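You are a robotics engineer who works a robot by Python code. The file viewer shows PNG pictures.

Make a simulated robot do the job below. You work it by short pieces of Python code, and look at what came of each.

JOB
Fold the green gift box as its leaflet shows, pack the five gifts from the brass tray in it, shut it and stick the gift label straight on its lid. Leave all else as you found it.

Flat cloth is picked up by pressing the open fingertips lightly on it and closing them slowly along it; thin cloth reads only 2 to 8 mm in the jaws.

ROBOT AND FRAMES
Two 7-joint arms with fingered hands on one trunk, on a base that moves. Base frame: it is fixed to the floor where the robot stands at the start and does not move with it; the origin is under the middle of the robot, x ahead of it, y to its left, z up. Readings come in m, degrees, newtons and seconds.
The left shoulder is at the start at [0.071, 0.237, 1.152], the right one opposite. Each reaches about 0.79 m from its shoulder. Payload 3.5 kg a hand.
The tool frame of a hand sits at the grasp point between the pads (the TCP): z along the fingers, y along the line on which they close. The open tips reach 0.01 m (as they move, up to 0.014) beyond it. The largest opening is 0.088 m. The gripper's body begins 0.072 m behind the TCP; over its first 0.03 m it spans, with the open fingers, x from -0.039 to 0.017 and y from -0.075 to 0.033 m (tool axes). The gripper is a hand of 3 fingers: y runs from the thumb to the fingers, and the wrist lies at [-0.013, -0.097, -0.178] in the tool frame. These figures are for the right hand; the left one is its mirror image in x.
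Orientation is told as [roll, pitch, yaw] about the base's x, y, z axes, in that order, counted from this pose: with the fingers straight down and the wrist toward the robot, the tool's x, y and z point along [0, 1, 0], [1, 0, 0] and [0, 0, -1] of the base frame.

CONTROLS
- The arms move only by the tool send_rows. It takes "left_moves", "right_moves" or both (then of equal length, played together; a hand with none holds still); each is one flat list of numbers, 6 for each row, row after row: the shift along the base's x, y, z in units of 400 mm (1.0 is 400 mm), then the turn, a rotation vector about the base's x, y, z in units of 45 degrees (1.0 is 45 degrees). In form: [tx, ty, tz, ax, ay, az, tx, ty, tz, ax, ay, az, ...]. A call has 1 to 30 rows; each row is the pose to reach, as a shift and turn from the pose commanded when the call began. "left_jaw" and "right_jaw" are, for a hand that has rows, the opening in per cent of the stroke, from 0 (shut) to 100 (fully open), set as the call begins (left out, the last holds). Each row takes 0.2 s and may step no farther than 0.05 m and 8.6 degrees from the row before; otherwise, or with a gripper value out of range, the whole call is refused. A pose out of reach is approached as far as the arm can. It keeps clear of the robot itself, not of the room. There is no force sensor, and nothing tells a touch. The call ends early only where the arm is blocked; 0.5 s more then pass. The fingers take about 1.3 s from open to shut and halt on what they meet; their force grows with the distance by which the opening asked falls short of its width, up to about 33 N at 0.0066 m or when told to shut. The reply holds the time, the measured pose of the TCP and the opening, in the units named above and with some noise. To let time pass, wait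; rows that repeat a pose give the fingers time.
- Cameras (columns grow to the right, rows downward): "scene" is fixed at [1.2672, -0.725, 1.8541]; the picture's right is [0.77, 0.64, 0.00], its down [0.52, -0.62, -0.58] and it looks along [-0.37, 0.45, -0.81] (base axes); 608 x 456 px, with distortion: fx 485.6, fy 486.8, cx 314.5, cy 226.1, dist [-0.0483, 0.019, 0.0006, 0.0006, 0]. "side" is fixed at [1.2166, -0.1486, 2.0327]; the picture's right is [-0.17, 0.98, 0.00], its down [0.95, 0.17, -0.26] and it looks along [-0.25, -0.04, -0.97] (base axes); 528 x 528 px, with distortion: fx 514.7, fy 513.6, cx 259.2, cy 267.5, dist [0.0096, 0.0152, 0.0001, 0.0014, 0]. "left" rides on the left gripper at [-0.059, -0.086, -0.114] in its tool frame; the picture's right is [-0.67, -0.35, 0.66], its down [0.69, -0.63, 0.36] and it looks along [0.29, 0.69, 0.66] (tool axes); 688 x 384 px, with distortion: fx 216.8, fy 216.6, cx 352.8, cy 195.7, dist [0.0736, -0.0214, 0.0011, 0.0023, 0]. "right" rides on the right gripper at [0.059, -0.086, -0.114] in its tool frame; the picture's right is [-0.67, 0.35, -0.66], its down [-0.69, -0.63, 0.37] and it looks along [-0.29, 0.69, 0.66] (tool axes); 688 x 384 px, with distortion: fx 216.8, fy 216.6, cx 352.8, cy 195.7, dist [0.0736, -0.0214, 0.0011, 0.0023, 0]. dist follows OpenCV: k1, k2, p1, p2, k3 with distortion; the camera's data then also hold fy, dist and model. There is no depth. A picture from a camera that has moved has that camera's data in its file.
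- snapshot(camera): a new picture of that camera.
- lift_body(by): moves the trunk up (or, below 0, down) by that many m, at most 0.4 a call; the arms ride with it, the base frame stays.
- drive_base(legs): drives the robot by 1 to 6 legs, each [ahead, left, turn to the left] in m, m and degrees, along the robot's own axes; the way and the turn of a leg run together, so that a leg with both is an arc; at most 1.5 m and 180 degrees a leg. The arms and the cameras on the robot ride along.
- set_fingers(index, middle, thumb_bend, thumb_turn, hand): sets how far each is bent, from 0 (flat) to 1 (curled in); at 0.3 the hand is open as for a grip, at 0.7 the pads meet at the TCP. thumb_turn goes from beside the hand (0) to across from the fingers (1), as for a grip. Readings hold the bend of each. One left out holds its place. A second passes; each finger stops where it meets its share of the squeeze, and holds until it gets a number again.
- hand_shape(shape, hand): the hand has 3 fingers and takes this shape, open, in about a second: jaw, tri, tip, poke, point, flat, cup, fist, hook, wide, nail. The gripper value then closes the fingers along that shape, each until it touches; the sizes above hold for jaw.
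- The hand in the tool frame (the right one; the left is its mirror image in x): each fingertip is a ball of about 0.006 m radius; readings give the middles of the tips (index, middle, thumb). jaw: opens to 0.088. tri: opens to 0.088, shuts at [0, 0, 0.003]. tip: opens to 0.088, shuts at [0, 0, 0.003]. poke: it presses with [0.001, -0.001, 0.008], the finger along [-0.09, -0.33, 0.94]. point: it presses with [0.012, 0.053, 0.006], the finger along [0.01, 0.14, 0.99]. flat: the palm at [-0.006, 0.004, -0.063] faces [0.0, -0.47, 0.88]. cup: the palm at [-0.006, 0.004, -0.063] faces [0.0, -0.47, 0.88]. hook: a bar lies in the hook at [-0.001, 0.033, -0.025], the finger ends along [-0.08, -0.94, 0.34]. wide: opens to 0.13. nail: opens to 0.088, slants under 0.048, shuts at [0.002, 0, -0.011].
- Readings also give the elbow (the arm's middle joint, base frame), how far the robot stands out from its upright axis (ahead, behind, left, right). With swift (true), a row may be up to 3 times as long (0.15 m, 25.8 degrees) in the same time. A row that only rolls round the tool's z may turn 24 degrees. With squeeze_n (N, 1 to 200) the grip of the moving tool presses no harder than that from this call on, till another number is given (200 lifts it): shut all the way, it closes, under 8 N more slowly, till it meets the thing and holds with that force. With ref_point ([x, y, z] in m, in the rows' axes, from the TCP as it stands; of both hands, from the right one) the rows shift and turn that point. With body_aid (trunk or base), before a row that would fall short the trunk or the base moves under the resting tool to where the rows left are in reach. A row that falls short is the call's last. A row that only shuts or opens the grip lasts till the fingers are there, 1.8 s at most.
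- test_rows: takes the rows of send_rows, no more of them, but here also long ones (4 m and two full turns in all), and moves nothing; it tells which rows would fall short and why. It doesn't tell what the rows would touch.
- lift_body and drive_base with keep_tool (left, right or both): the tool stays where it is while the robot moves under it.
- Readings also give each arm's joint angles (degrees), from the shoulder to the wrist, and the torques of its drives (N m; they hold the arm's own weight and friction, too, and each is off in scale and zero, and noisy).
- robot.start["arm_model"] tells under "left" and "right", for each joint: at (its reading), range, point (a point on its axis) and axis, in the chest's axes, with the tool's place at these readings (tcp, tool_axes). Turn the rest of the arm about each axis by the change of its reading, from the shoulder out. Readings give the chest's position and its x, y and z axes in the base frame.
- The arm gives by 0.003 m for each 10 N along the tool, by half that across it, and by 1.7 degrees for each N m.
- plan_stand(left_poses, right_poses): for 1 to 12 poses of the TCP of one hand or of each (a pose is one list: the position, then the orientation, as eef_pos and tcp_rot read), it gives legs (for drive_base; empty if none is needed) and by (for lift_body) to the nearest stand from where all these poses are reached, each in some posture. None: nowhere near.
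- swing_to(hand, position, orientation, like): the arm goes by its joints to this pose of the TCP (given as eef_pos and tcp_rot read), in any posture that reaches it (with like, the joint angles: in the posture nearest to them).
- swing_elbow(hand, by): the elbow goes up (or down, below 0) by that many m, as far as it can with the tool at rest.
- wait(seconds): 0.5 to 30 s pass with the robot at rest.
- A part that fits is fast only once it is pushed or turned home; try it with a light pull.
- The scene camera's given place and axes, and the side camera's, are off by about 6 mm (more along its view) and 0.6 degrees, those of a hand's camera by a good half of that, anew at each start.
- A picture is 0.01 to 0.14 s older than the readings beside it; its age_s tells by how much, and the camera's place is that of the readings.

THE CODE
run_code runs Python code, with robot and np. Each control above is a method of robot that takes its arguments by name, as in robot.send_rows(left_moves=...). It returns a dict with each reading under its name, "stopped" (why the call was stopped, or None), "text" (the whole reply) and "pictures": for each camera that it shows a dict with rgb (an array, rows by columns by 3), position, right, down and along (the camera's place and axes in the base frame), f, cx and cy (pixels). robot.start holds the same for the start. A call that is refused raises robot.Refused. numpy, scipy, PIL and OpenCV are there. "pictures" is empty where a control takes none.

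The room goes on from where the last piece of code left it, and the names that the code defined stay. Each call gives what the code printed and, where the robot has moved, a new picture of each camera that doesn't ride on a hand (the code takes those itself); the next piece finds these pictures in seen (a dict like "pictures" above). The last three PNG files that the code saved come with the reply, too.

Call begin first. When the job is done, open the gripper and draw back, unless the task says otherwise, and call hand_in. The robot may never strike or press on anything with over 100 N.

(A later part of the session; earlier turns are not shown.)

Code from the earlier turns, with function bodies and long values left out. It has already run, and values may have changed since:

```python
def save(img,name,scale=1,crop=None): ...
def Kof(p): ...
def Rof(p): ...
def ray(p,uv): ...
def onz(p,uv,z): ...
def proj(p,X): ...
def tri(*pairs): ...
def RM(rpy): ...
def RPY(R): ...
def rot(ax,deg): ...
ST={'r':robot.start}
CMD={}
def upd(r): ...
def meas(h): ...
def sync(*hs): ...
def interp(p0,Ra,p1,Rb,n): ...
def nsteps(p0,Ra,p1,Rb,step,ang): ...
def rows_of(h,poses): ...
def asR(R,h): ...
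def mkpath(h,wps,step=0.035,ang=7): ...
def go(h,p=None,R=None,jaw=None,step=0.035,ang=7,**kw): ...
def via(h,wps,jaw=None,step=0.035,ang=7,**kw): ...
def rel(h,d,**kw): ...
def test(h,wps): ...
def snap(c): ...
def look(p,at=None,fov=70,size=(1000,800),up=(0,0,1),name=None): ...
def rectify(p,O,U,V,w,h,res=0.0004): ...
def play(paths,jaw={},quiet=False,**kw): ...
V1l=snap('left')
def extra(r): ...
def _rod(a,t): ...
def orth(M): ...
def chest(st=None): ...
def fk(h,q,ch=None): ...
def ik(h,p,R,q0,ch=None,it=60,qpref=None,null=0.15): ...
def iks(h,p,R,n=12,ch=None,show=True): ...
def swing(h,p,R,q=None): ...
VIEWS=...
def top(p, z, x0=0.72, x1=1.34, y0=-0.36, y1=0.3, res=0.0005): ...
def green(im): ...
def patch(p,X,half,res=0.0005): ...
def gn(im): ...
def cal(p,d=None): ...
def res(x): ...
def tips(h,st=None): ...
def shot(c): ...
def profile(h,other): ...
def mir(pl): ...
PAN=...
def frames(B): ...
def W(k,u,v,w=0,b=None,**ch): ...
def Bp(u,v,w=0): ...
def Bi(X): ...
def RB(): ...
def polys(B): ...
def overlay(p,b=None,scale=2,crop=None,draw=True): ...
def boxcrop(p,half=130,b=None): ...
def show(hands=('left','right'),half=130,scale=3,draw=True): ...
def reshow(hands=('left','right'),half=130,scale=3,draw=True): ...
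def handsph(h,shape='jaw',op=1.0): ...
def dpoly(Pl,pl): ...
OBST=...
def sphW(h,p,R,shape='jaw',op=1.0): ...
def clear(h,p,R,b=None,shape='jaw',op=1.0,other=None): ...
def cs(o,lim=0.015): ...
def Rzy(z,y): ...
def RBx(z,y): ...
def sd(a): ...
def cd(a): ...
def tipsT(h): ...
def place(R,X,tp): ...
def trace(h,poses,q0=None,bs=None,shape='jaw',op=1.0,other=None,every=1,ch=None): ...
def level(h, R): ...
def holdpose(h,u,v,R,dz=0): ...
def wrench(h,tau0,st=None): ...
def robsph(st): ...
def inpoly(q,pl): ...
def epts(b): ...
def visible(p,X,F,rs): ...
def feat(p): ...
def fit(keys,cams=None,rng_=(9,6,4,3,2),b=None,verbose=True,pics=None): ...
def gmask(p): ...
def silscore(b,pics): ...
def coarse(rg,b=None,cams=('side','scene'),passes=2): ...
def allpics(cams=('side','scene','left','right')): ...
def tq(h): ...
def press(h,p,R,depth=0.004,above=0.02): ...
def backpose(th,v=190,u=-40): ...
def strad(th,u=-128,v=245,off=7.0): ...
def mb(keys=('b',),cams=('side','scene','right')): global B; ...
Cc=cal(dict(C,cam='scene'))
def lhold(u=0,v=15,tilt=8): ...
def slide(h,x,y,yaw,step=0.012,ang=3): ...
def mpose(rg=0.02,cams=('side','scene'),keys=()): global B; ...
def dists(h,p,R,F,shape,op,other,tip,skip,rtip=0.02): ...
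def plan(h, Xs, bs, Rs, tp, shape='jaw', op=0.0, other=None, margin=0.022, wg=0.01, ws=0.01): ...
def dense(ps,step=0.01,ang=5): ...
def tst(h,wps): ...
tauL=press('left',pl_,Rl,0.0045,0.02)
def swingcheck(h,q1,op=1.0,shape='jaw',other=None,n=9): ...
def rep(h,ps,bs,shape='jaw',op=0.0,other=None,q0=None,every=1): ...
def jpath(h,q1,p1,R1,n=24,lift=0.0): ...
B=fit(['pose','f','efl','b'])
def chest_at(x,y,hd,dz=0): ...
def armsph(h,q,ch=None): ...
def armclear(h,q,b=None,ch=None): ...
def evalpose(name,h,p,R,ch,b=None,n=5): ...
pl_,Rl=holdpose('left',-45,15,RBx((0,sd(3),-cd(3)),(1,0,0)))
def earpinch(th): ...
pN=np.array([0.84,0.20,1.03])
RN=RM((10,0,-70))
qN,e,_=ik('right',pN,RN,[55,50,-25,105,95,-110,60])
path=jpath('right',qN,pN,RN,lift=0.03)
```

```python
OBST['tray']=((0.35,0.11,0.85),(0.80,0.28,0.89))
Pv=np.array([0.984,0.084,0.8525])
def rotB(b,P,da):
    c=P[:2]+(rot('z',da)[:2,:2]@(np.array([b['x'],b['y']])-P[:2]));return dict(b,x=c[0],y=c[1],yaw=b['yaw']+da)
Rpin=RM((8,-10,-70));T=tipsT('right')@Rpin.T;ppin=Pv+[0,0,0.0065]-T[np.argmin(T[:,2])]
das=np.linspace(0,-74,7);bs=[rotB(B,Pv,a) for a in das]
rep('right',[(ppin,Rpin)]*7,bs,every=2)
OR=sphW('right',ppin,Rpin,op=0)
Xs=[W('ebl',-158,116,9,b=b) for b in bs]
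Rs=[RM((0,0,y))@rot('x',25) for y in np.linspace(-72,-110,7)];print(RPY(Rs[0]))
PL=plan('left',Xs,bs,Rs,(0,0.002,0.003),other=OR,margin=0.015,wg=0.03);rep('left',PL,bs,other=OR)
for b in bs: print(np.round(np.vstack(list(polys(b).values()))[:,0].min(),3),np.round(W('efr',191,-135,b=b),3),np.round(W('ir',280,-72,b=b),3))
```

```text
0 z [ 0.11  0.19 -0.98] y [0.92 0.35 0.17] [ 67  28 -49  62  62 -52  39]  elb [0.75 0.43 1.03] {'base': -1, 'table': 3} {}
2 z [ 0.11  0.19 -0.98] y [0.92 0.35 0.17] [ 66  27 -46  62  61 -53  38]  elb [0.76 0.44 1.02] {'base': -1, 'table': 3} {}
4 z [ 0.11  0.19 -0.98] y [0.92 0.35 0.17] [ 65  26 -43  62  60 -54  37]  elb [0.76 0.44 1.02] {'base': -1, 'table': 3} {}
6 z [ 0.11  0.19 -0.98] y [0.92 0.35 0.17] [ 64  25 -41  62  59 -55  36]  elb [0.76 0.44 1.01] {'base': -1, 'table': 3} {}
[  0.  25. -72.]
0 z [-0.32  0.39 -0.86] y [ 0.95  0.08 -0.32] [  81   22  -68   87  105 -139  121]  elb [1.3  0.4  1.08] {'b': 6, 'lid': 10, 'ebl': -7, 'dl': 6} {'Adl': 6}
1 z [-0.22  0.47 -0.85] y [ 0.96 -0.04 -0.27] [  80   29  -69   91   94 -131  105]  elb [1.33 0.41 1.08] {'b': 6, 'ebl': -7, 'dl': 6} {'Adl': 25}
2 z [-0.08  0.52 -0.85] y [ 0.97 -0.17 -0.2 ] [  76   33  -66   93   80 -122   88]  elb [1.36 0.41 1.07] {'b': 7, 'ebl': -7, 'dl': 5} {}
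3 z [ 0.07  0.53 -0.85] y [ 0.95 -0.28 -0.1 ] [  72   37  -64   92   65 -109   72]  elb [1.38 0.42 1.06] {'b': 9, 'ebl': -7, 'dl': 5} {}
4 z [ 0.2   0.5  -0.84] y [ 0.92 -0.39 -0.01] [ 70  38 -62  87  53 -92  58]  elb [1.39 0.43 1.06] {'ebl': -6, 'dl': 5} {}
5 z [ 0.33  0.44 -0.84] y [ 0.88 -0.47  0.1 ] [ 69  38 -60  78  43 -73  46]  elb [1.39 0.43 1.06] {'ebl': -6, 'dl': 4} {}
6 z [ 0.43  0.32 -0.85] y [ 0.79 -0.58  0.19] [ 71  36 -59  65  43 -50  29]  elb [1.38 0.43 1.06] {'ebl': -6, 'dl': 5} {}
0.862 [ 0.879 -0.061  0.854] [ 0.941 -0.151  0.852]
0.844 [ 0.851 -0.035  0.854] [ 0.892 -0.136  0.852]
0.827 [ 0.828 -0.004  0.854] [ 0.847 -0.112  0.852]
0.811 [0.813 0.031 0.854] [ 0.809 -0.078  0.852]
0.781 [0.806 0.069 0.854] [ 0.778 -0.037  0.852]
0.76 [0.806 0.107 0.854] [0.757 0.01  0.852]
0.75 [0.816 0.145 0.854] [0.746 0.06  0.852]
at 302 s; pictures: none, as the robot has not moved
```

```python
Rs=[RM((0,-30,y)) for y in np.linspace(-72,-105,7)]
Xs=[W('ebl',-158,116,9,b=b) for b in bs]
PL=plan('left',Xs,bs,Rs,(0,0.002,0.003),other=OR,margin=0.015,wg=0.03)
vB=RB()[:,1]
wpl=[(PL[0][0]-0.04*vB+[0,0.0,0.06],PL[0][1]),(PL[0][0]-0.015*vB,PL[0][1])]
q=rep('left',mkpath('left',wpl),None,other=OR,every=2)
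rep('left',PL,bs,other=OR,q0=q);tst('left',wpl+PL)
wpr=[(ppin+[-0.02,0,0.10],Rpin),(ppin+[0,0,0.02],Rpin)]
rep('right',mkpath('right',wpr),None,other=sphW('left',*wpl[1],op=0),every=3);
```

```text
0 z [ 0.11  0.14 -0.98] y [0.99 0.01 0.12] [  78   14  -57   92   72 -133  120]  elb [1.26 0.41 1.06] {'hand': -5} {}
2 z [ 0.27  0.23 -0.93] y [0.95 0.09 0.3 ] [  74   13  -60   99   71 -151  136]  elb [1.26 0.42 1.04] {} {}
4 z [ 0.41  0.33 -0.85] y [0.87 0.15 0.47] [  55    2  -52  102   34 -154  120]  elb [1.24 0.48 0.95] {} {}
6 z [ 0.46  0.38 -0.8 ] y [0.81 0.17 0.55] [  43    0  -53  102    6 -139  105]  elb [1.24 0.53 0.91] {} {}
7 z [ 0.46  0.38 -0.8 ] y [0.81 0.17 0.55] [  39    2  -53  101   -2 -131  102]  elb [1.26 0.55 0.89] {'ebl': 8} {}
0 z [ 0.46  0.38 -0.8 ] y [0.81 0.17 0.55] [  35    2  -50  104   -6 -126   97]  elb [1.26 0.56 0.88] {'ebl': -7} {}
1 z [ 0.51  0.33 -0.79] y [0.81 0.1  0.57] [  35   12  -47  110   -5 -115   91]  elb [1.32 0.56 0.89] {'ebl': -7} {}
2 z [ 0.56  0.26 -0.79] y [0.81 0.04 0.59] [  35   22  -44  111   -2 -101   86]  elb [1.36 0.55 0.9 ] {'ebl': -7} {}
3 z [ 0.59  0.18 -0.79] y [ 0.8  -0.02  0.59] [ 37  29 -41 107   0 -85  83]  elb [1.4  0.54 0.92] {'ebl': -6} {}
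4 z [ 0.6   0.1  -0.79] y [ 0.8  -0.08  0.6 ] [ 41  34 -40  99   3 -68  78]  elb [1.42 0.52 0.94] {'ebl': -6} {}
5 z [ 0.6   0.01 -0.8 ] y [ 0.79 -0.14  0.59] [ 47  36 -40  87   6 -51  72]  elb [1.42 0.5  0.97] {'ebl': -5} {}
6 z [ 0.59 -0.1  -0.8 ] y [ 0.77 -0.23  0.59] [ 56  36 -45  71  12 -31  62]  elb [1.41 0.46 1.  ] {'ebl': -5} {}
every row is in reach
0 z [-0.03  0.17 -0.99] y [0.94 0.35 0.03] [ 69  60 -43  95  96 -78  51]  elb [0.61 0.48 1.12] {} {}
3 z [ 0.05  0.18 -0.98] y [0.93 0.35 0.12] [ 71  45 -44  83  81 -72  48]  elb [0.68 0.44 1.09] {} {}
6 z [ 0.11  0.19 -0.98] y [0.92 0.35 0.17] [ 70  32 -44  69  68 -63  42]  elb [0.73 0.43 1.05] {} {}
8 z [ 0.11  0.19 -0.98] y [0.92 0.35 0.17] [ 66  27 -43  64  62 -57  39]  elb [0.75 0.43 1.03] {} {}
at 302 s; pictures: scene, side
```

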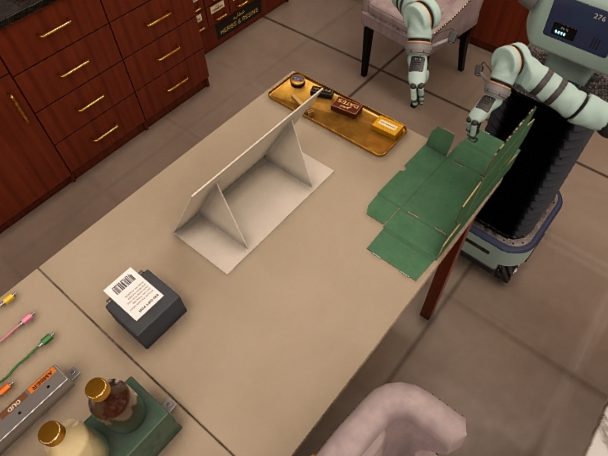

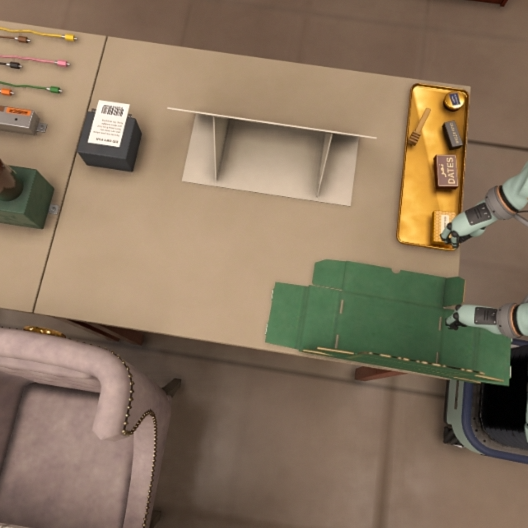

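```python
PL=[(p-0.006*rot('z',b['yaw'])[:,1],R) for (p,R),b in zip(PL,bs)]
wpl[1]=(PL[0][0]-0.01*vB,PL[0][1])
r=via('left',wpl,step=0.025);print(cs(armclear('left',ST['r']['left_joint angles']),0.05))
via('right',wpr[:1]);tauR=press('right',ppin,Rpin,0.002,0.02)
play({'left':dense([CMD['left']]+PL[:4],0.008)[1:]})
B=bs[3];mpose(0.02,keys=['b']);reshow(hands=(),half=160)
```

```text
left [1.0708 0.2868 0.8928] [16.1, -33.9, -78.7] w 0.0001 err [ 0.6 -2.2  0.7] 0.3 q [  52   10  -64  102   32 -153  133]
{}
right [0.9699 0.0879 0.9618] [8.0, -9.7, -70.2] w 0.0 err [ 0.  -1.5 -1.2] 0.4 q [ 74  36 -48  71  73 -63  45]
press right [ 1.  -0.5 -5.1] [0.8623 0.86   0.8635]
left [1.1843 0.1888 0.8933] [11.1, -36.4, -91.8] w 0.0001 err [ 1.3 -1.   1.4] 0.1 q [  65   46  -77  109   21 -100  121]
coarse {'x': 1.05, 'y': 0.09, 'yaw': -119.458}
fit x 1.0451(±0.2), y 0.1010(±0.3), yaw -117.9(±0.1), b 81.2(±0.1)
at 314 s; pictures: scene, side, fix.png
```

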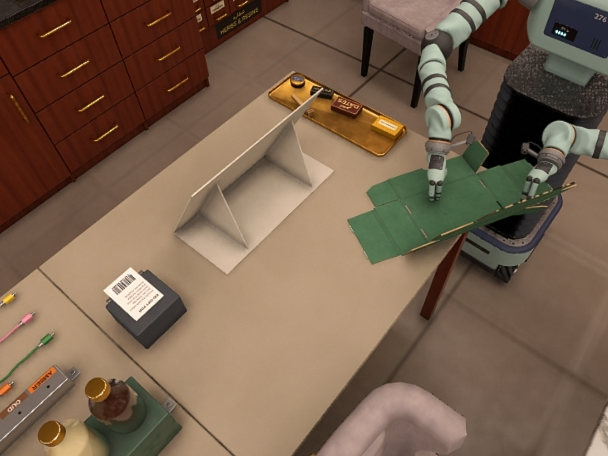

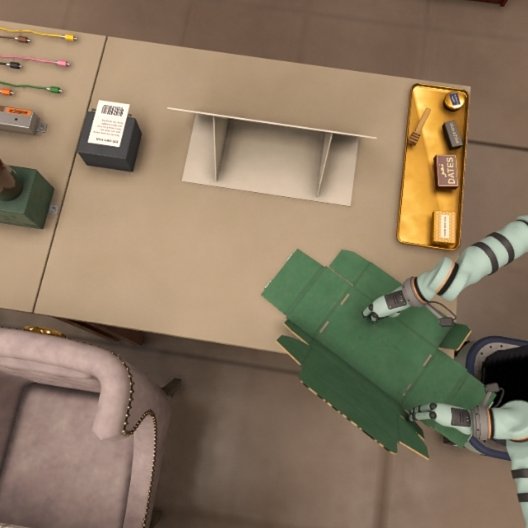

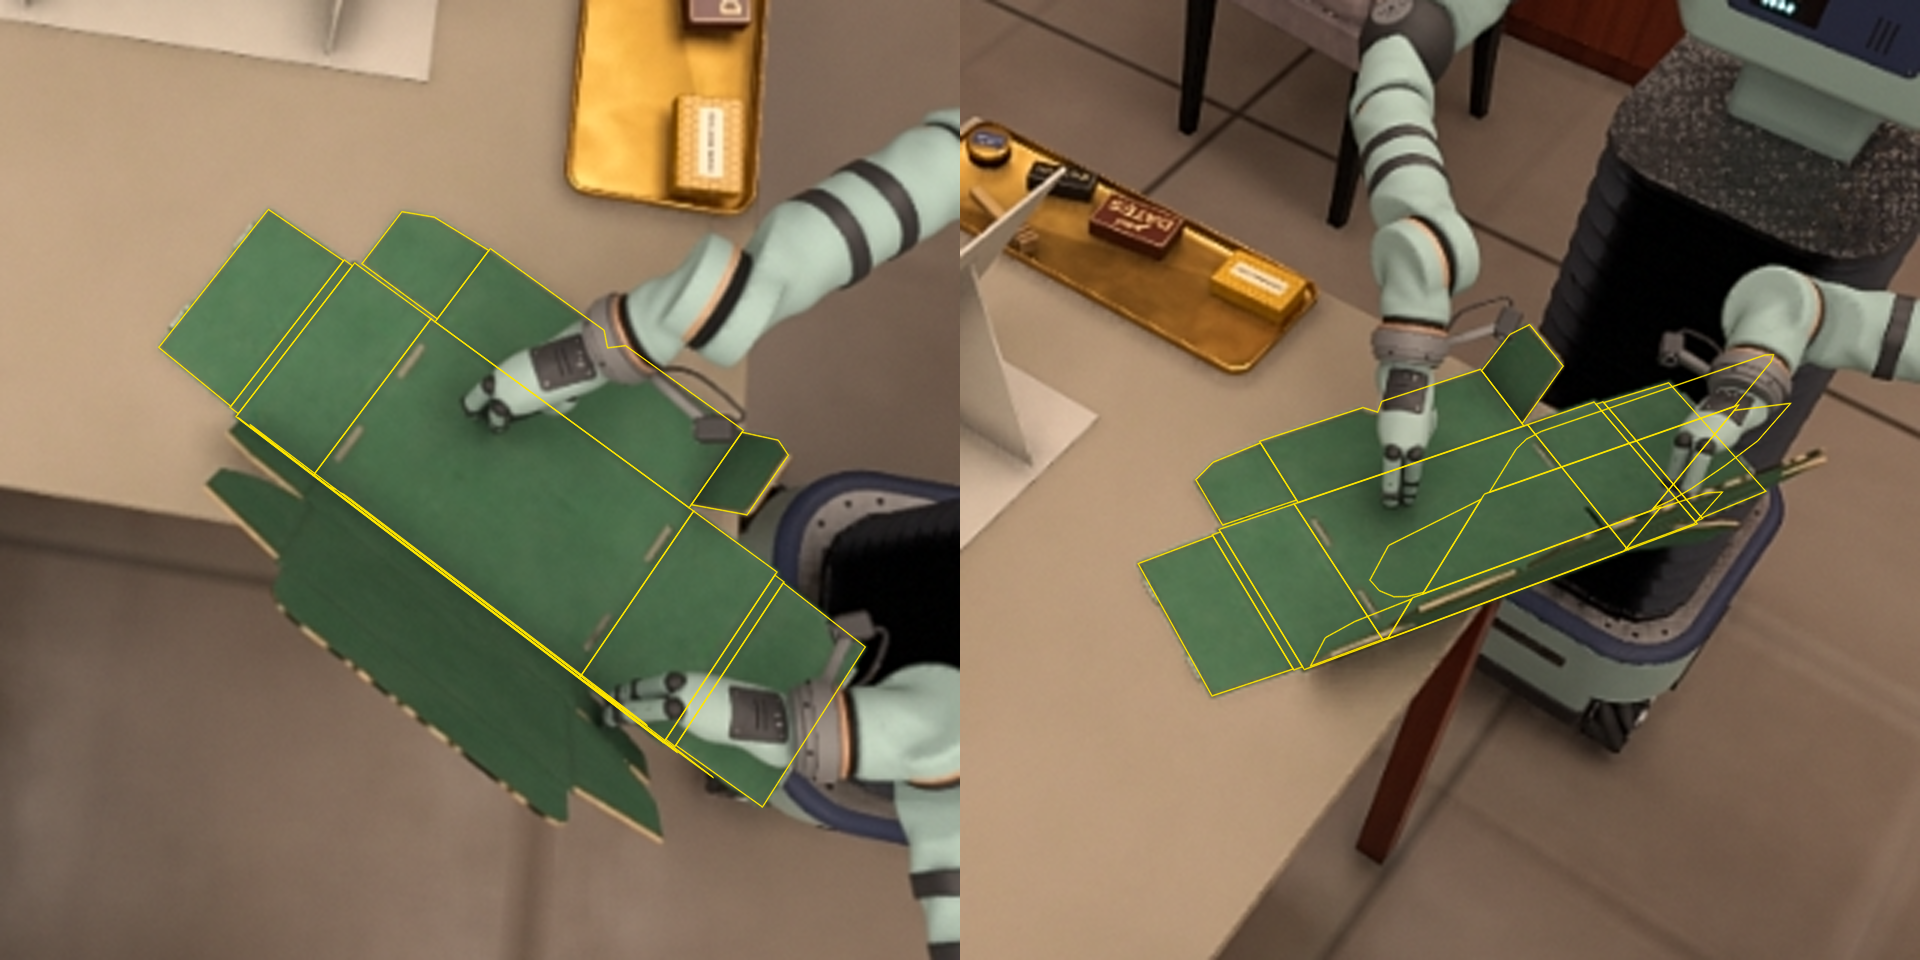

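```python
vB=RB()[:,1]
rel('left',-0.05*vB+[0,0,0.01],step=0.012)
B['b']=72;allpics();B=coarse({'b':20,'ebl':25,'lid':6},cams=('side','scene','right'));B=fit(['pose','b','ebl','lid','efl']);reshow(half=160)
print(np.round(wrench('right',tauR),1),Bi(tips('right')))
```

```text
left [1.1388 0.2107 0.9014] [11.2, -36.4, -91.8] w 0.0001 err [-0.  -2.5 -0.5] 0.2 q [  64   38  -75  110   25 -111  122]
coarse {'b': 76.0, 'ebl': 10.0, 'lid': 1.5}
fit x 1.0458(±0.2), y 0.0992(±0.3), yaw -118.4(±0.1), b 62.5(±0.3), ebl 2.1(±0.8), lid 19.5(±0.4), efl 76.1(±0.8)
[ 0.1 -1.5 -5. ] [[ 31.7567 -39.7992   9.787 ]
 [ 43.5345 -45.5745   7.5156]
 [ 36.7919 -43.7027  11.3359]]
at 316 s; pictures: scene, side, fix.png, left.png, right.png
```

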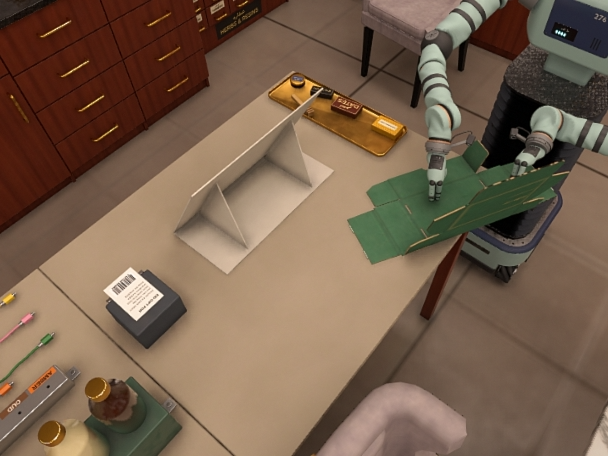

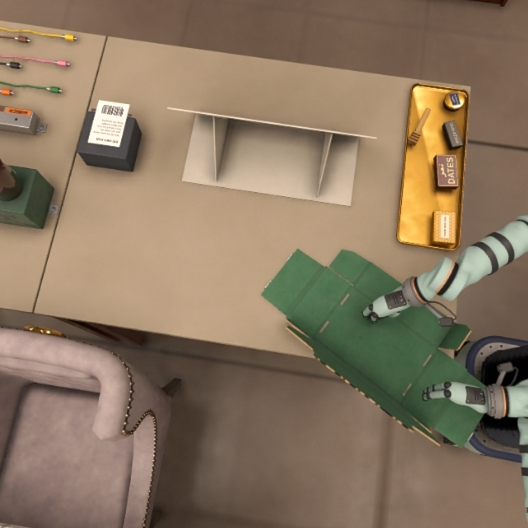

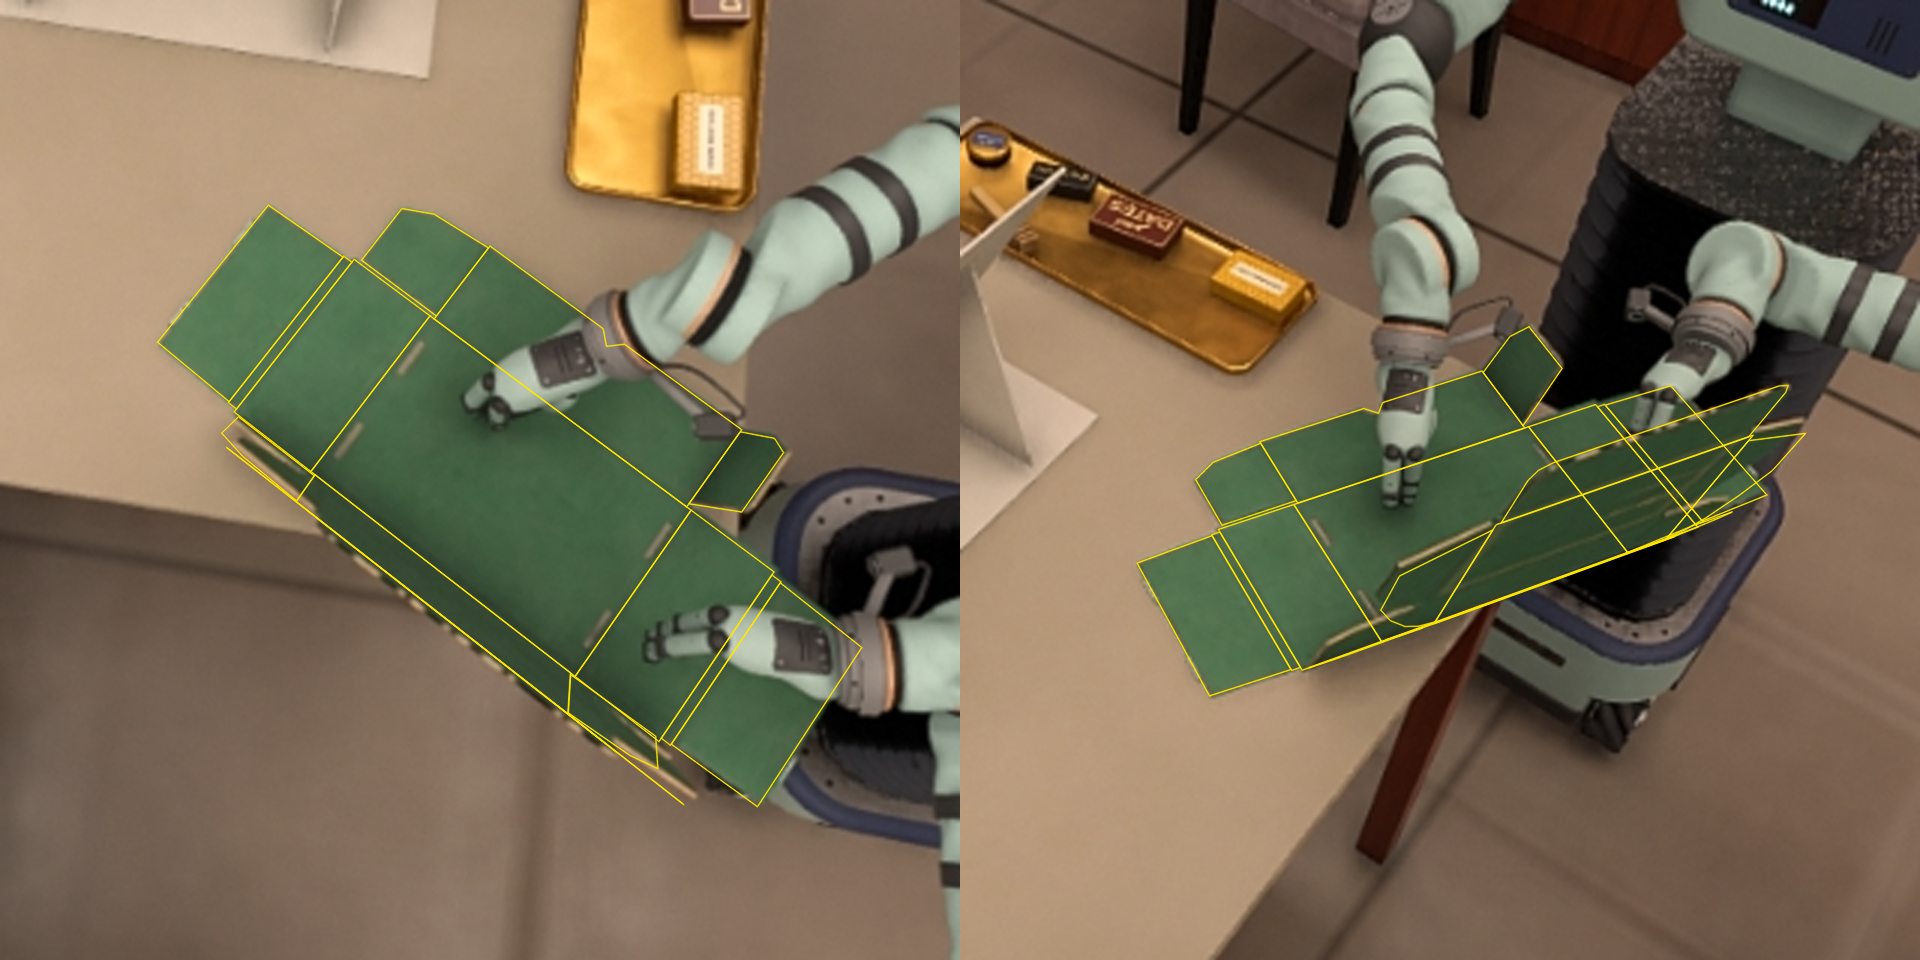

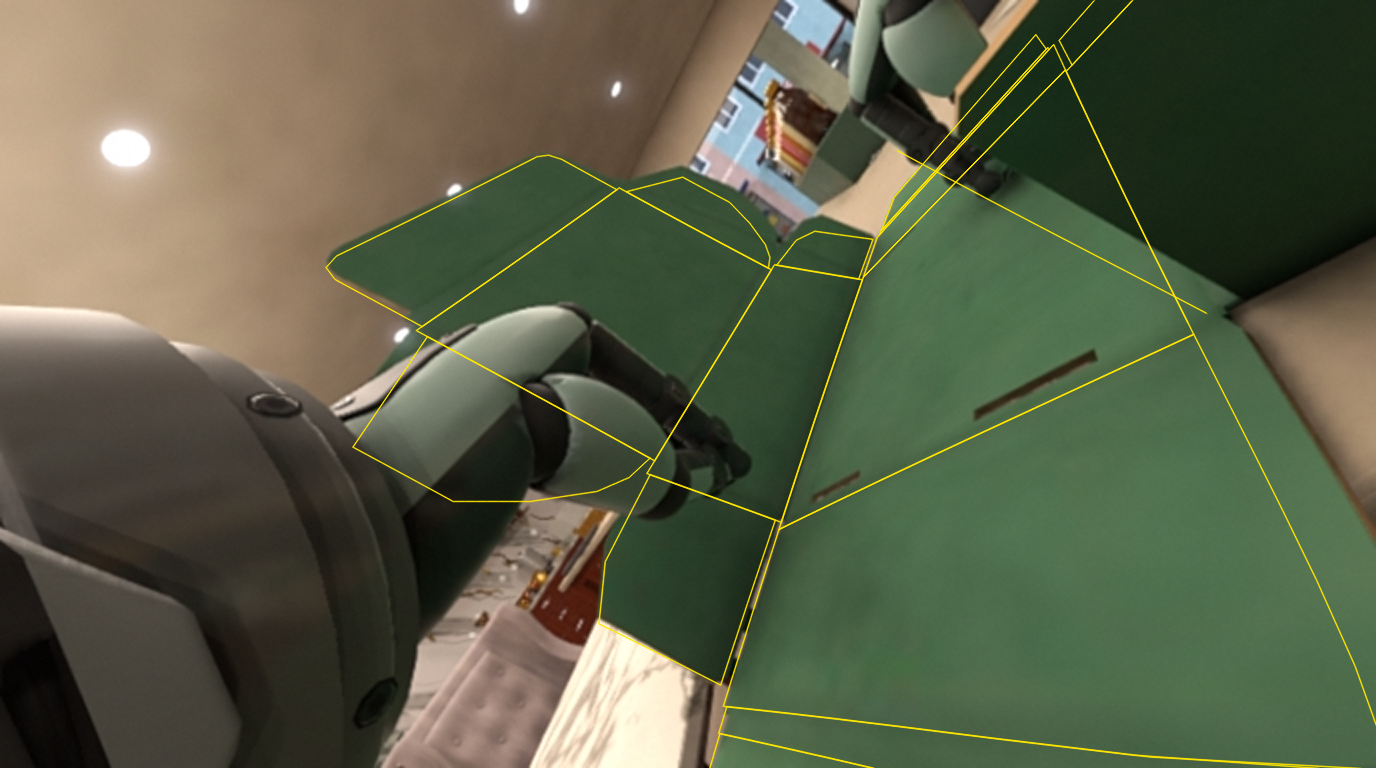

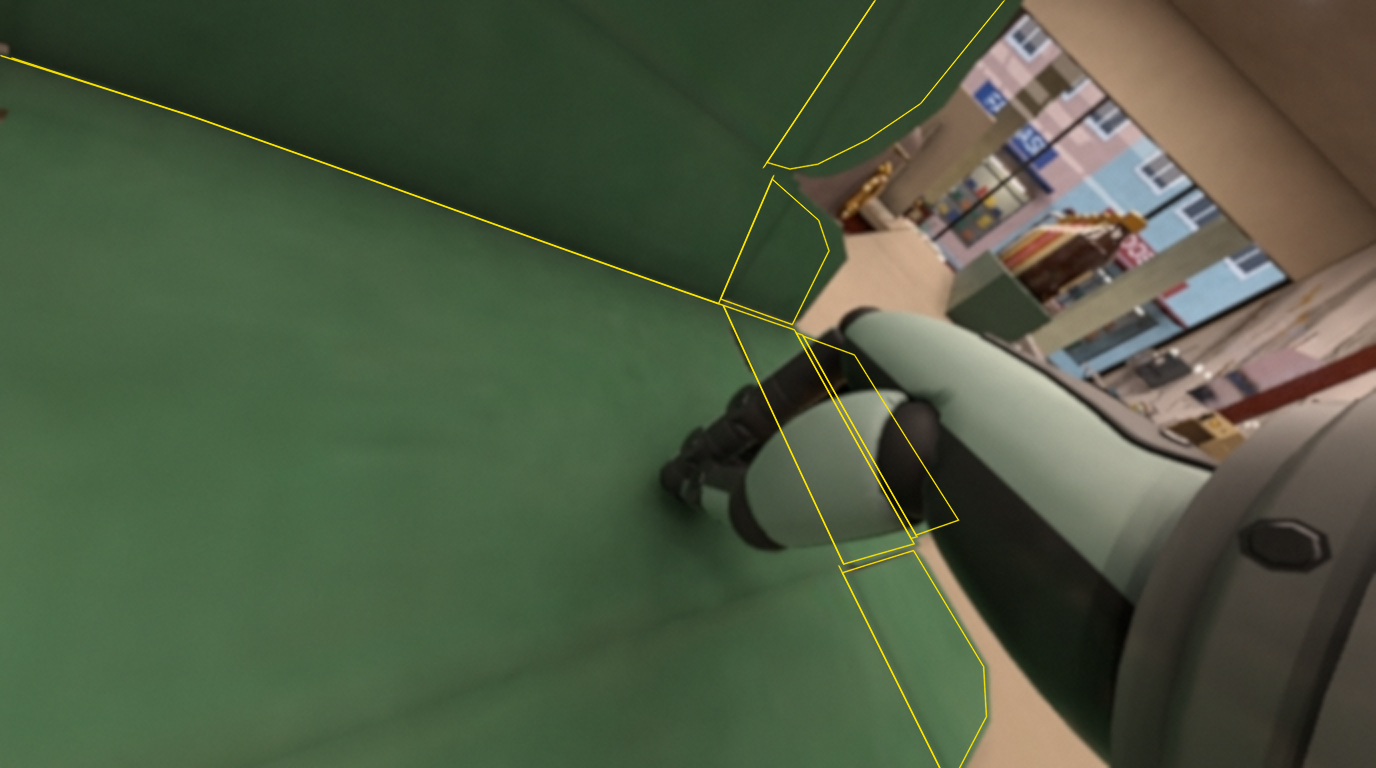

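```python
B.update(b=77,lid=0,ebl=0,efl=74);B=fit(['pose','b','ebl'])
pv=cal(VIEWS[8]);pw=cal(VIEWS[2]);print(onz(cal(V1l),[(265,248),(375,384)],0.75),onz(Cc,[(588,440),(607,400)],0.75))
p=cal(VIEWS[5]);q_=cal(VIEWS[7]);print('marble far corner',tri((p,(866-688,133)),(q_,(983-688,487-384))))
OBST['marble']=((1.52,-0.9,0.6),(2.2,0.30,0.78))
def flappinch(b,u=-252,v=-15,dy=20):
    return W('il',u,v,-1.2,b=b),rot('z',b['yaw']+dy)@Rzy((1,0,0),(0,0,1))
Bt=dict(B,x=1.035,y=0.06,yaw=-165)
for nm,b in (('now',B),('end',Bt)):
    print(nm,flappinch(b)[0],cs(clear('left',*flappinch(b),b),0.06));evalpose(nm,'left',*flappinch(b),None,b,8)
```

```text
fit x 1.0458(±0.2), y 0.0994(±0.2), yaw -118.4(±0.1), b 76.8(±0.1), ebl -1.9(±0.7)
[[ 1.7249 -0.4333  0.75  ]
 [ 1.5325  0.1379  0.75  ]] [[ 1.5721 -0.1835  0.75  ]
 [ 1.5725 -0.0737  0.75  ]]
marble far corner (array([ 1.6321, -1.0655,  0.658 ]), np.float64(0.007131734110761854))
now [1.1524 0.3282 0.8513] {'pl': 58, 'il': 21}
   now [([-1, 8, -29, 89, 7, 62, -43], 31, {}), ([19, 29, -62, 90, -89, -90, 156], 16, {})]
end [1.2745 0.1397 0.8513] {'pl': 58, 'il': 21, 'marble': 44}
   end []
at 316 s; pictures: none, as the robot has not moved
```

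```python
Pv=np.r_[tips('right')[1][:2],0.8525]
das=np.linspace(0,-46,6);bs=[rotB(B,Pv,a) for a in das]
Rs=[rot(rot('z',b['yaw'])[:,0],18)@RM((0,-5,y)) for b,y in zip(bs,np.linspace(-95,-105,6))]
PL=[(W('il',-245,-73-15,-10,b=b),R) for b,R in zip(bs,Rs)]
vB=RB()[:,1];OR=sphW('right',*meas('right'),op=0)
wpl=[(CMD['left'][0]+[0,0.03,0.05],None),(PL[0][0]-0.015*vB+[0,0,0.09],PL[0][1]),(PL[0][0]-0.015*vB,PL[0][1])]
q=rep('left',mkpath('left',wpl),None,other=OR,every=2);rep('left',PL,bs,other=OR,q0=q)
tst('left',mkpath('left',wpl)+PL)
```

```text
0 z [ 0.44  0.43 -0.79] y [0.72 0.36 0.59] [  59   37  -66  116   24 -115  115]  elb [1.41 0.46 1.  ] {} {}
2 z [ 0.35  0.41 -0.84] y [0.78 0.36 0.51] [  48   26  -52  123   27 -127  101]  elb [1.37 0.49 0.95] {} {}
4 z [ 0.17  0.36 -0.92] y [0.88 0.36 0.31] [  36    4  -44  124   25 -140   84]  elb [1.28 0.55 0.89] {} {}
6 z [ 0.08  0.34 -0.94] y [0.91 0.35 0.21] [  27   -4  -45  122   14 -136   73]  elb [1.24 0.61 0.87] {} {}
8 z [ 0.08  0.34 -0.94] y [0.91 0.35 0.21] [  22    1  -48  117    6 -121   72]  elb [1.27 0.63 0.86] {} {}
0 z [ 0.08  0.34 -0.94] y [0.91 0.35 0.21] [  21    1  -45  118    5 -119   69]  elb [1.27 0.63 0.85] {'il': -2} {}
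1 z [ 0.13  0.33 -0.93] y [0.92 0.31 0.24] [  20   10  -41  122    9 -111   64]  elb [1.32 0.63 0.85] {'il': -2} {}
2 z [ 0.18  0.32 -0.93] y [0.92 0.28 0.27] [  20   18  -35  124   13 -101   60]  elb [1.36 0.62 0.86] {'il': -2} {}
3 z [ 0.22  0.3  -0.93] y [0.92 0.24 0.3 ] [ 22  25 -30 121  18 -90  56]  elb [1.4  0.61 0.88] {'il': -2} {}
4 z [ 0.27  0.27 -0.93] y [0.92 0.21 0.33] [ 24  32 -27 116  23 -78  51]  elb [1.43 0.6  0.9 ] {'il': -2} {}
5 z [ 0.3   0.23 -0.92] y [0.92 0.18 0.35] [ 28  36 -26 107  28 -67  46]  elb [1.45 0.58 0.92] {'il': -2} {}
every row is in reach
at 316 s; pictures: scene, side
```

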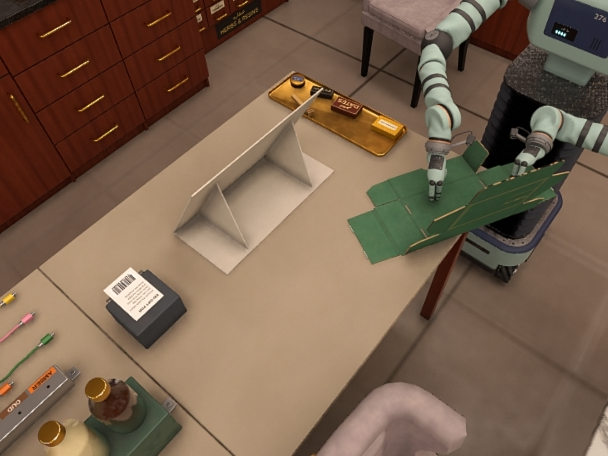

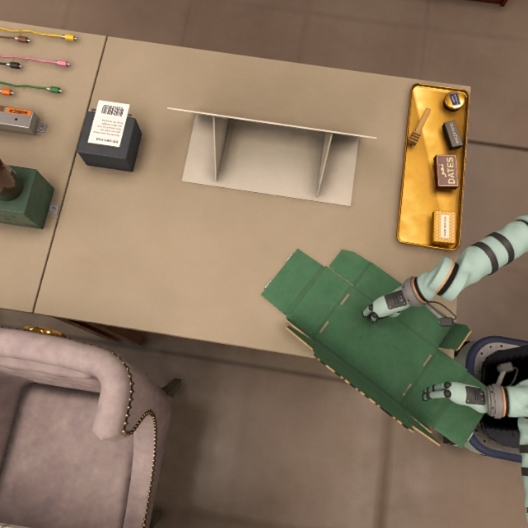

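```python
r=via('left',wpl,step=0.025)
if r['ok']:
    play({'left':dense([CMD['left']]+PL[:3],0.008)[1:]})
    B=dict(bs[2]);mpose(0.015,keys=['b']);reshow(hands=(),half=160);print(Bi(tips('right'))[1],Bi(tips('left')))
```

```text
left [1.0722 0.362  0.8423] [17.1, -11.9, -97.3] w 0.0001 err [ 0.5 -1.9 -0.2] 0.4 q [  41   15  -62  118   39 -141  109]
left [1.1665 0.3099 0.8434] [14.3, -15.9, -101.6] w 0.0001 err [ 0.2 -1.3  0.9] 0.4 q [  48   42  -64  125   34 -111  102]
coarse {'x': 1.051, 'y': 0.077, 'yaw': -136.563}
fit x 1.0540(±0.2), y 0.0752(±0.2), yaw -136.6(±0.1), b 80.6(±0.1)
[ 44.0658 -53.3211   6.6729] [[-241.3076  -97.6447  -12.9188]
 [-247.1894  -84.8152   -9.0527]
 [-242.9177  -91.5728   -7.7352]]
at 322 s; pictures: scene, side, fix.png
```

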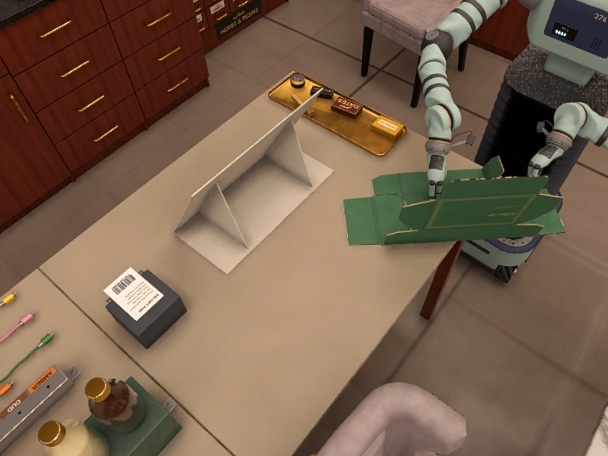

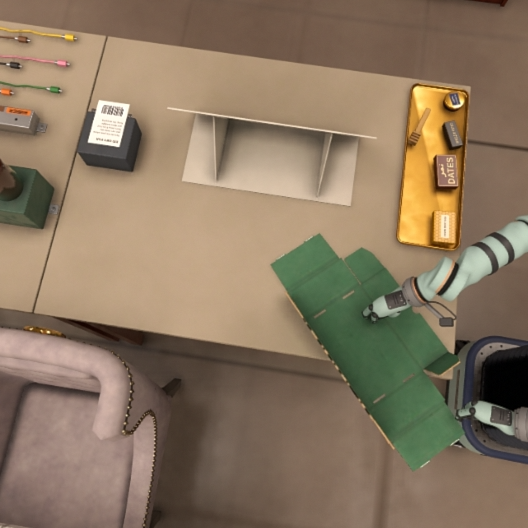

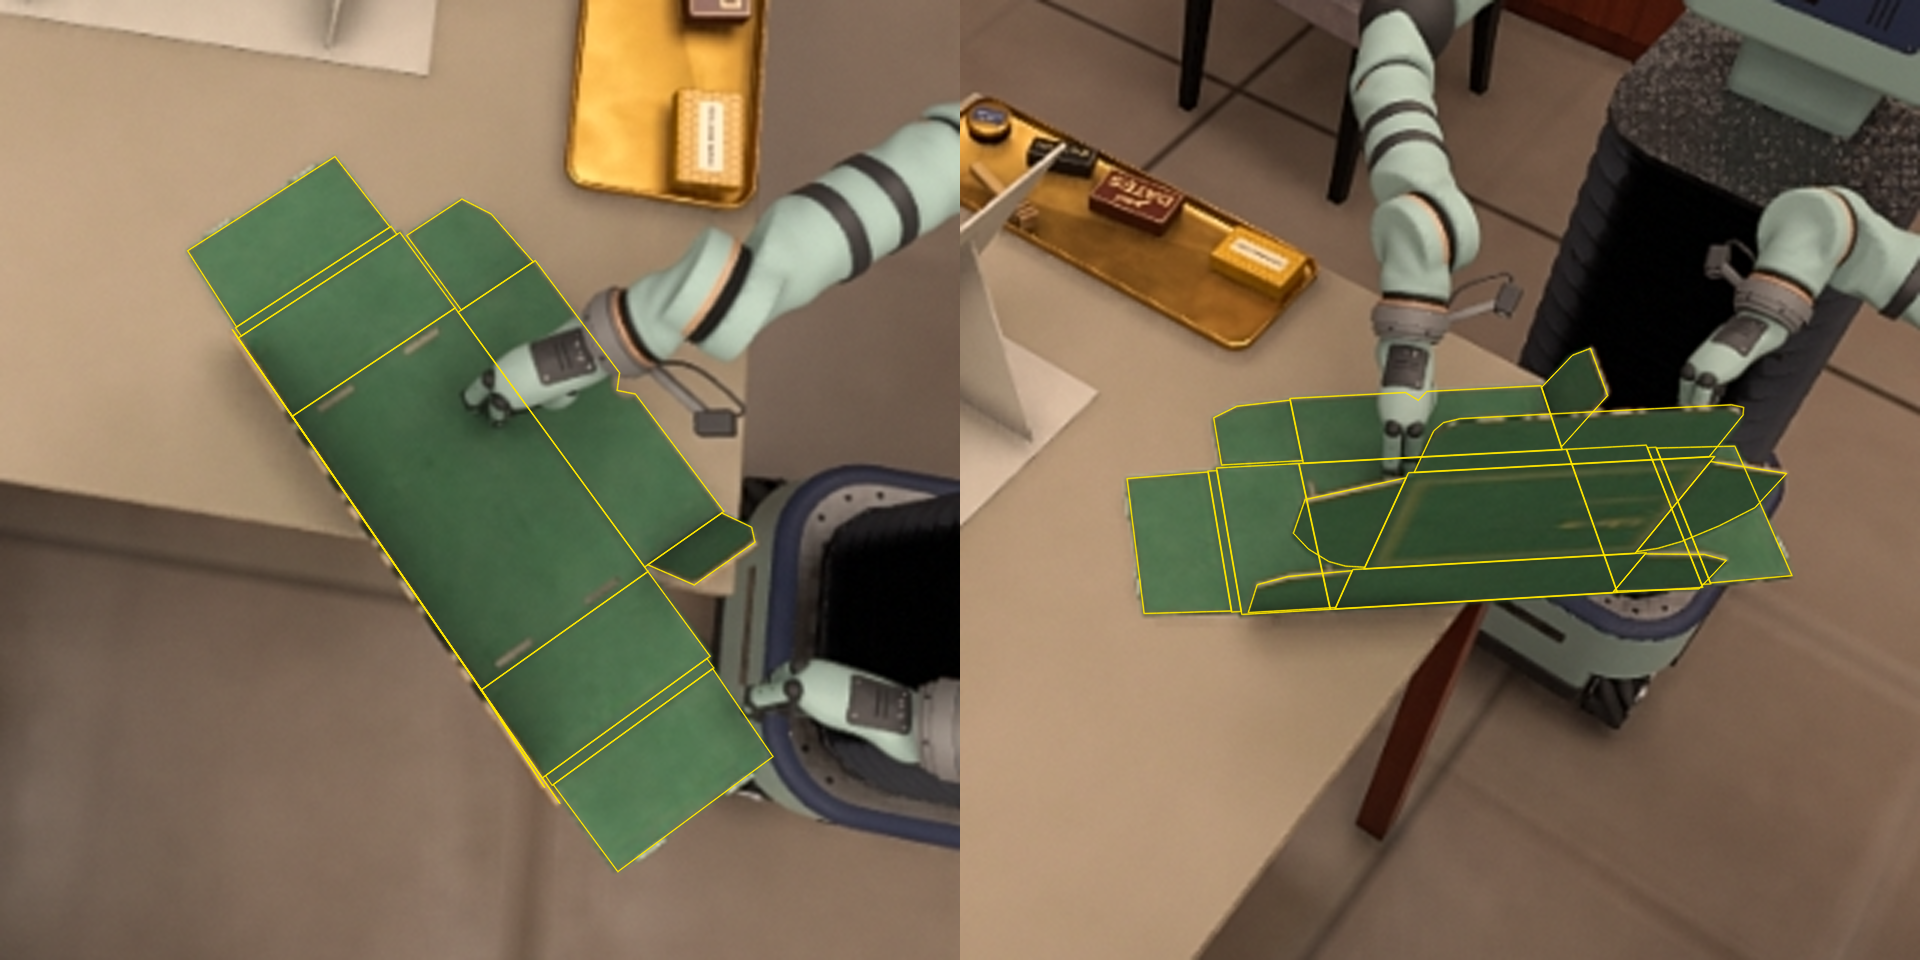

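```python
das=np.linspace(0,-31,5);bs=[rotB(B,Pv,a) for a in das]
Rs=[rot(rot('z',b['yaw'])[:,0],18)@RM((0,-5,y)) for b,y in zip(bs,np.linspace(-99,-107,5))]
PL=[(W('il',-245,-73-17,-10,b=b),R) for b,R in zip(bs,Rs)]
play({'left':dense([CMD['left']]+PL,0.008)[1:]})
B=dict(bs[-1]);mpose(0.015,keys=['b']);reshow(hands=(),half=160);print(Bi(tips('right'))[1],W('ir',280,-72),W('ir',280,72),W('efr',191,-135))
```

```text
left [1.2613 0.1805 0.841 ] [9.0, -20.6, -109.1] w 0.0001 err [ 1.  -0.8 -1.5] 0.3 q [ 56  61 -67 104  23 -52  82]
coarse {'x': 1.039, 'y': 0.036, 'yaw': -166.014}
fit x 1.0441(±0.2), y 0.0323(±0.2), yaw -165.3(±0.1), b 81.5(±0.1)
[ 43.7064 -64.4612   6.5729] [0.755  0.0311 0.8525] [ 0.7914 -0.1082  0.8525] [0.8251 0.1145 0.8545]
at 327 s; pictures: scene, side, fix.png
```

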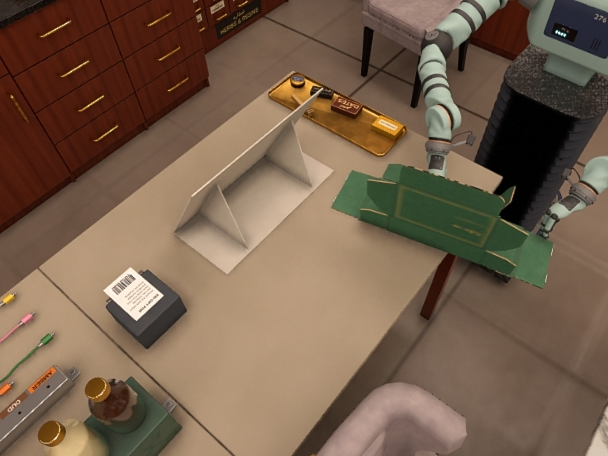

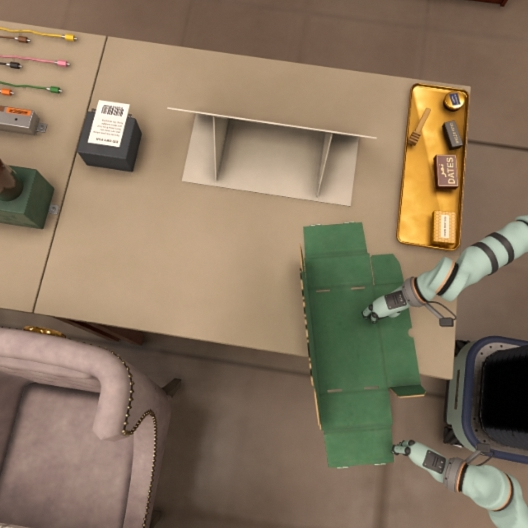

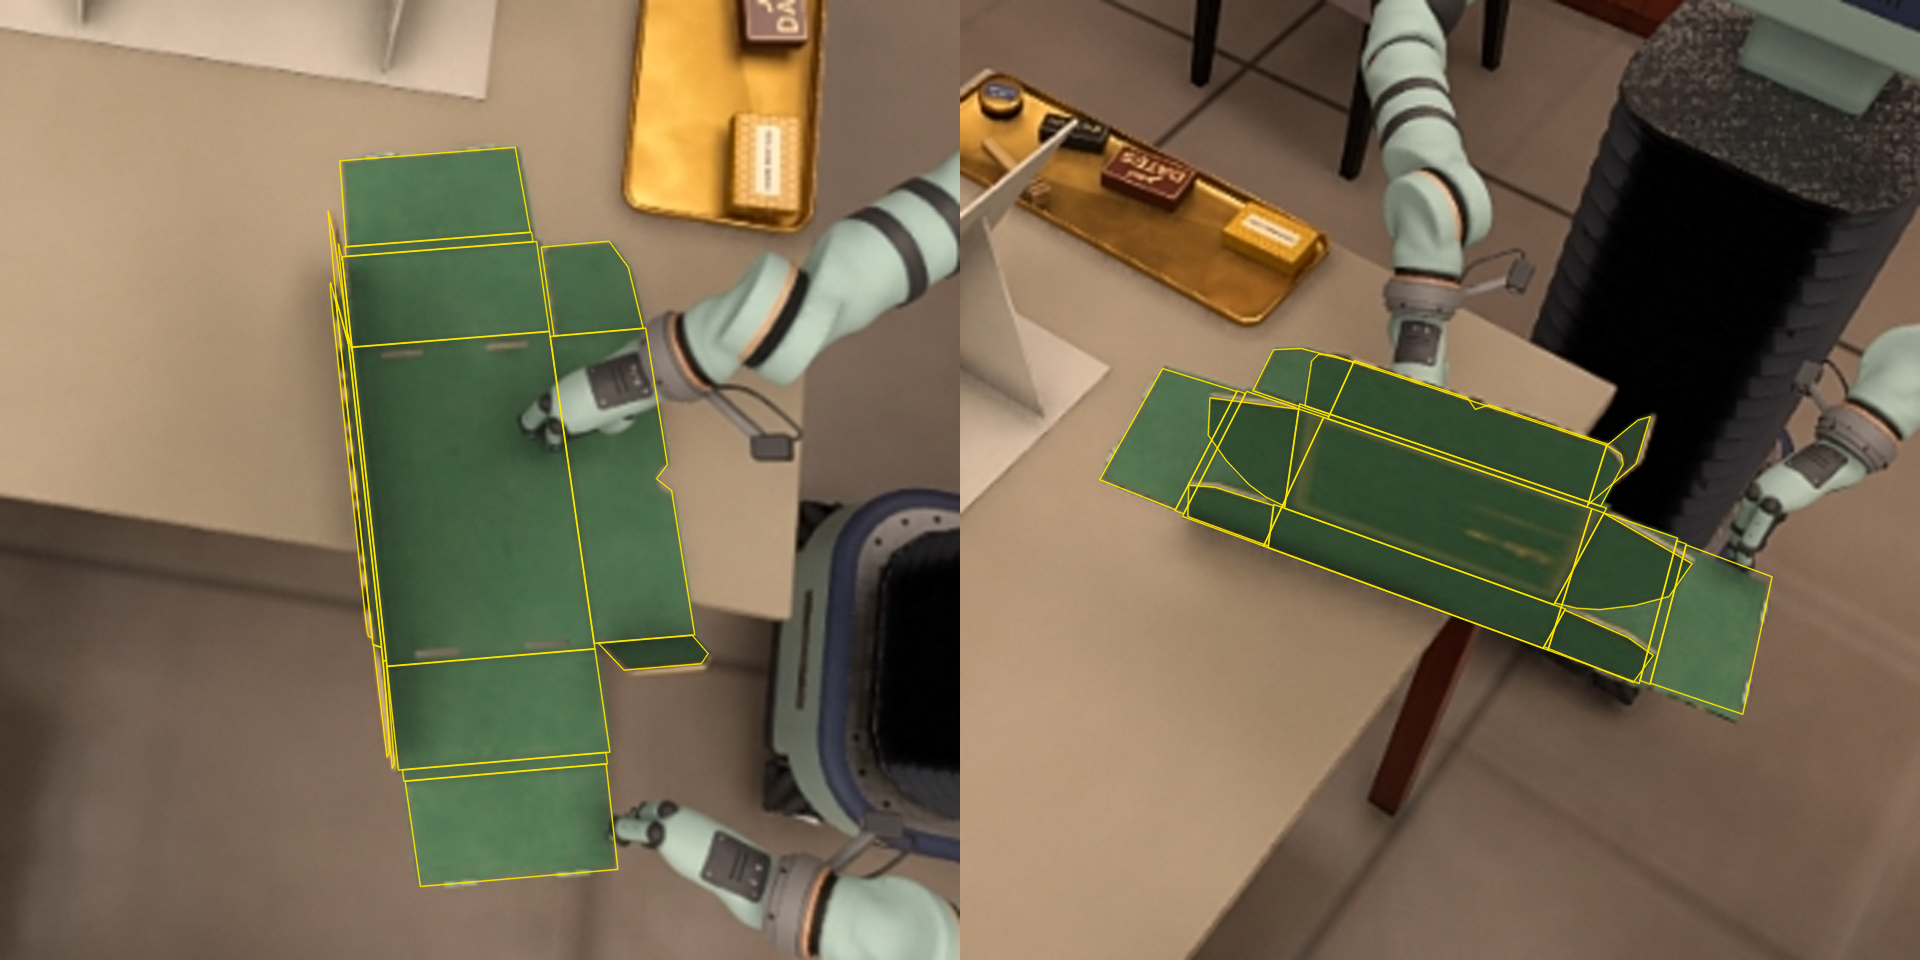

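```python
via('left',[(CMD['left'][0]+[0.0,0.03,0.0],None),((1.30,0.33,1.0),(0,-5,-105))])
via('right',[(CMD['right'][0]+[0,0,0.03],None),((0.88,0.30,1.0),(5,-5,-70))])
def drive_to(x,y,hd):
    x0,y0,h0=ST['r']['robot x, y, heading'];d=rot('z',-h0)[:2,:2]@np.array([x-x0,y-y0])
    legs=[[float(d[0]),float(d[1]),0.]]
    da=(hd-h0+180)%360-180
    if abs(da)>0.7: legs.append([0.,0.,float(da)])
    r=upd(robot.drive_base(legs=legs));sync();print(r['robot x, y, heading'],r['stopped'],extra(r));return r
drive_to(1.0,0.63,-85)
allpics();B=fit(['pose','b','efl','f','sl']);reshow(half=160)
```

```text
left [1.302  0.3275 0.9992] [-0.1, -5.4, -105.0] w 0.0001 err [ 2.  -2.5 -0.8] 0.4 q [ 70  96 -60 137  78 -63  76]
right [0.8802 0.2987 0.9988] [4.9, -5.2, -70.2] w 0.0 err [ 0.2 -1.3 -1.2] 0.3 q [ 60  72 -42 129  83 -80  75]
[1.0019, 0.6316, -85.4] None 
fit x 1.0439(±0.2), y 0.0337(±0.2), yaw -165.3(±0.0), b 81.2(±0.1), efl 75.8(±0.4), f 0.8(±0.3), sl -1.8(±0.3)
at 333 s; pictures: scene, side, fix.png, left.png, right.png
```

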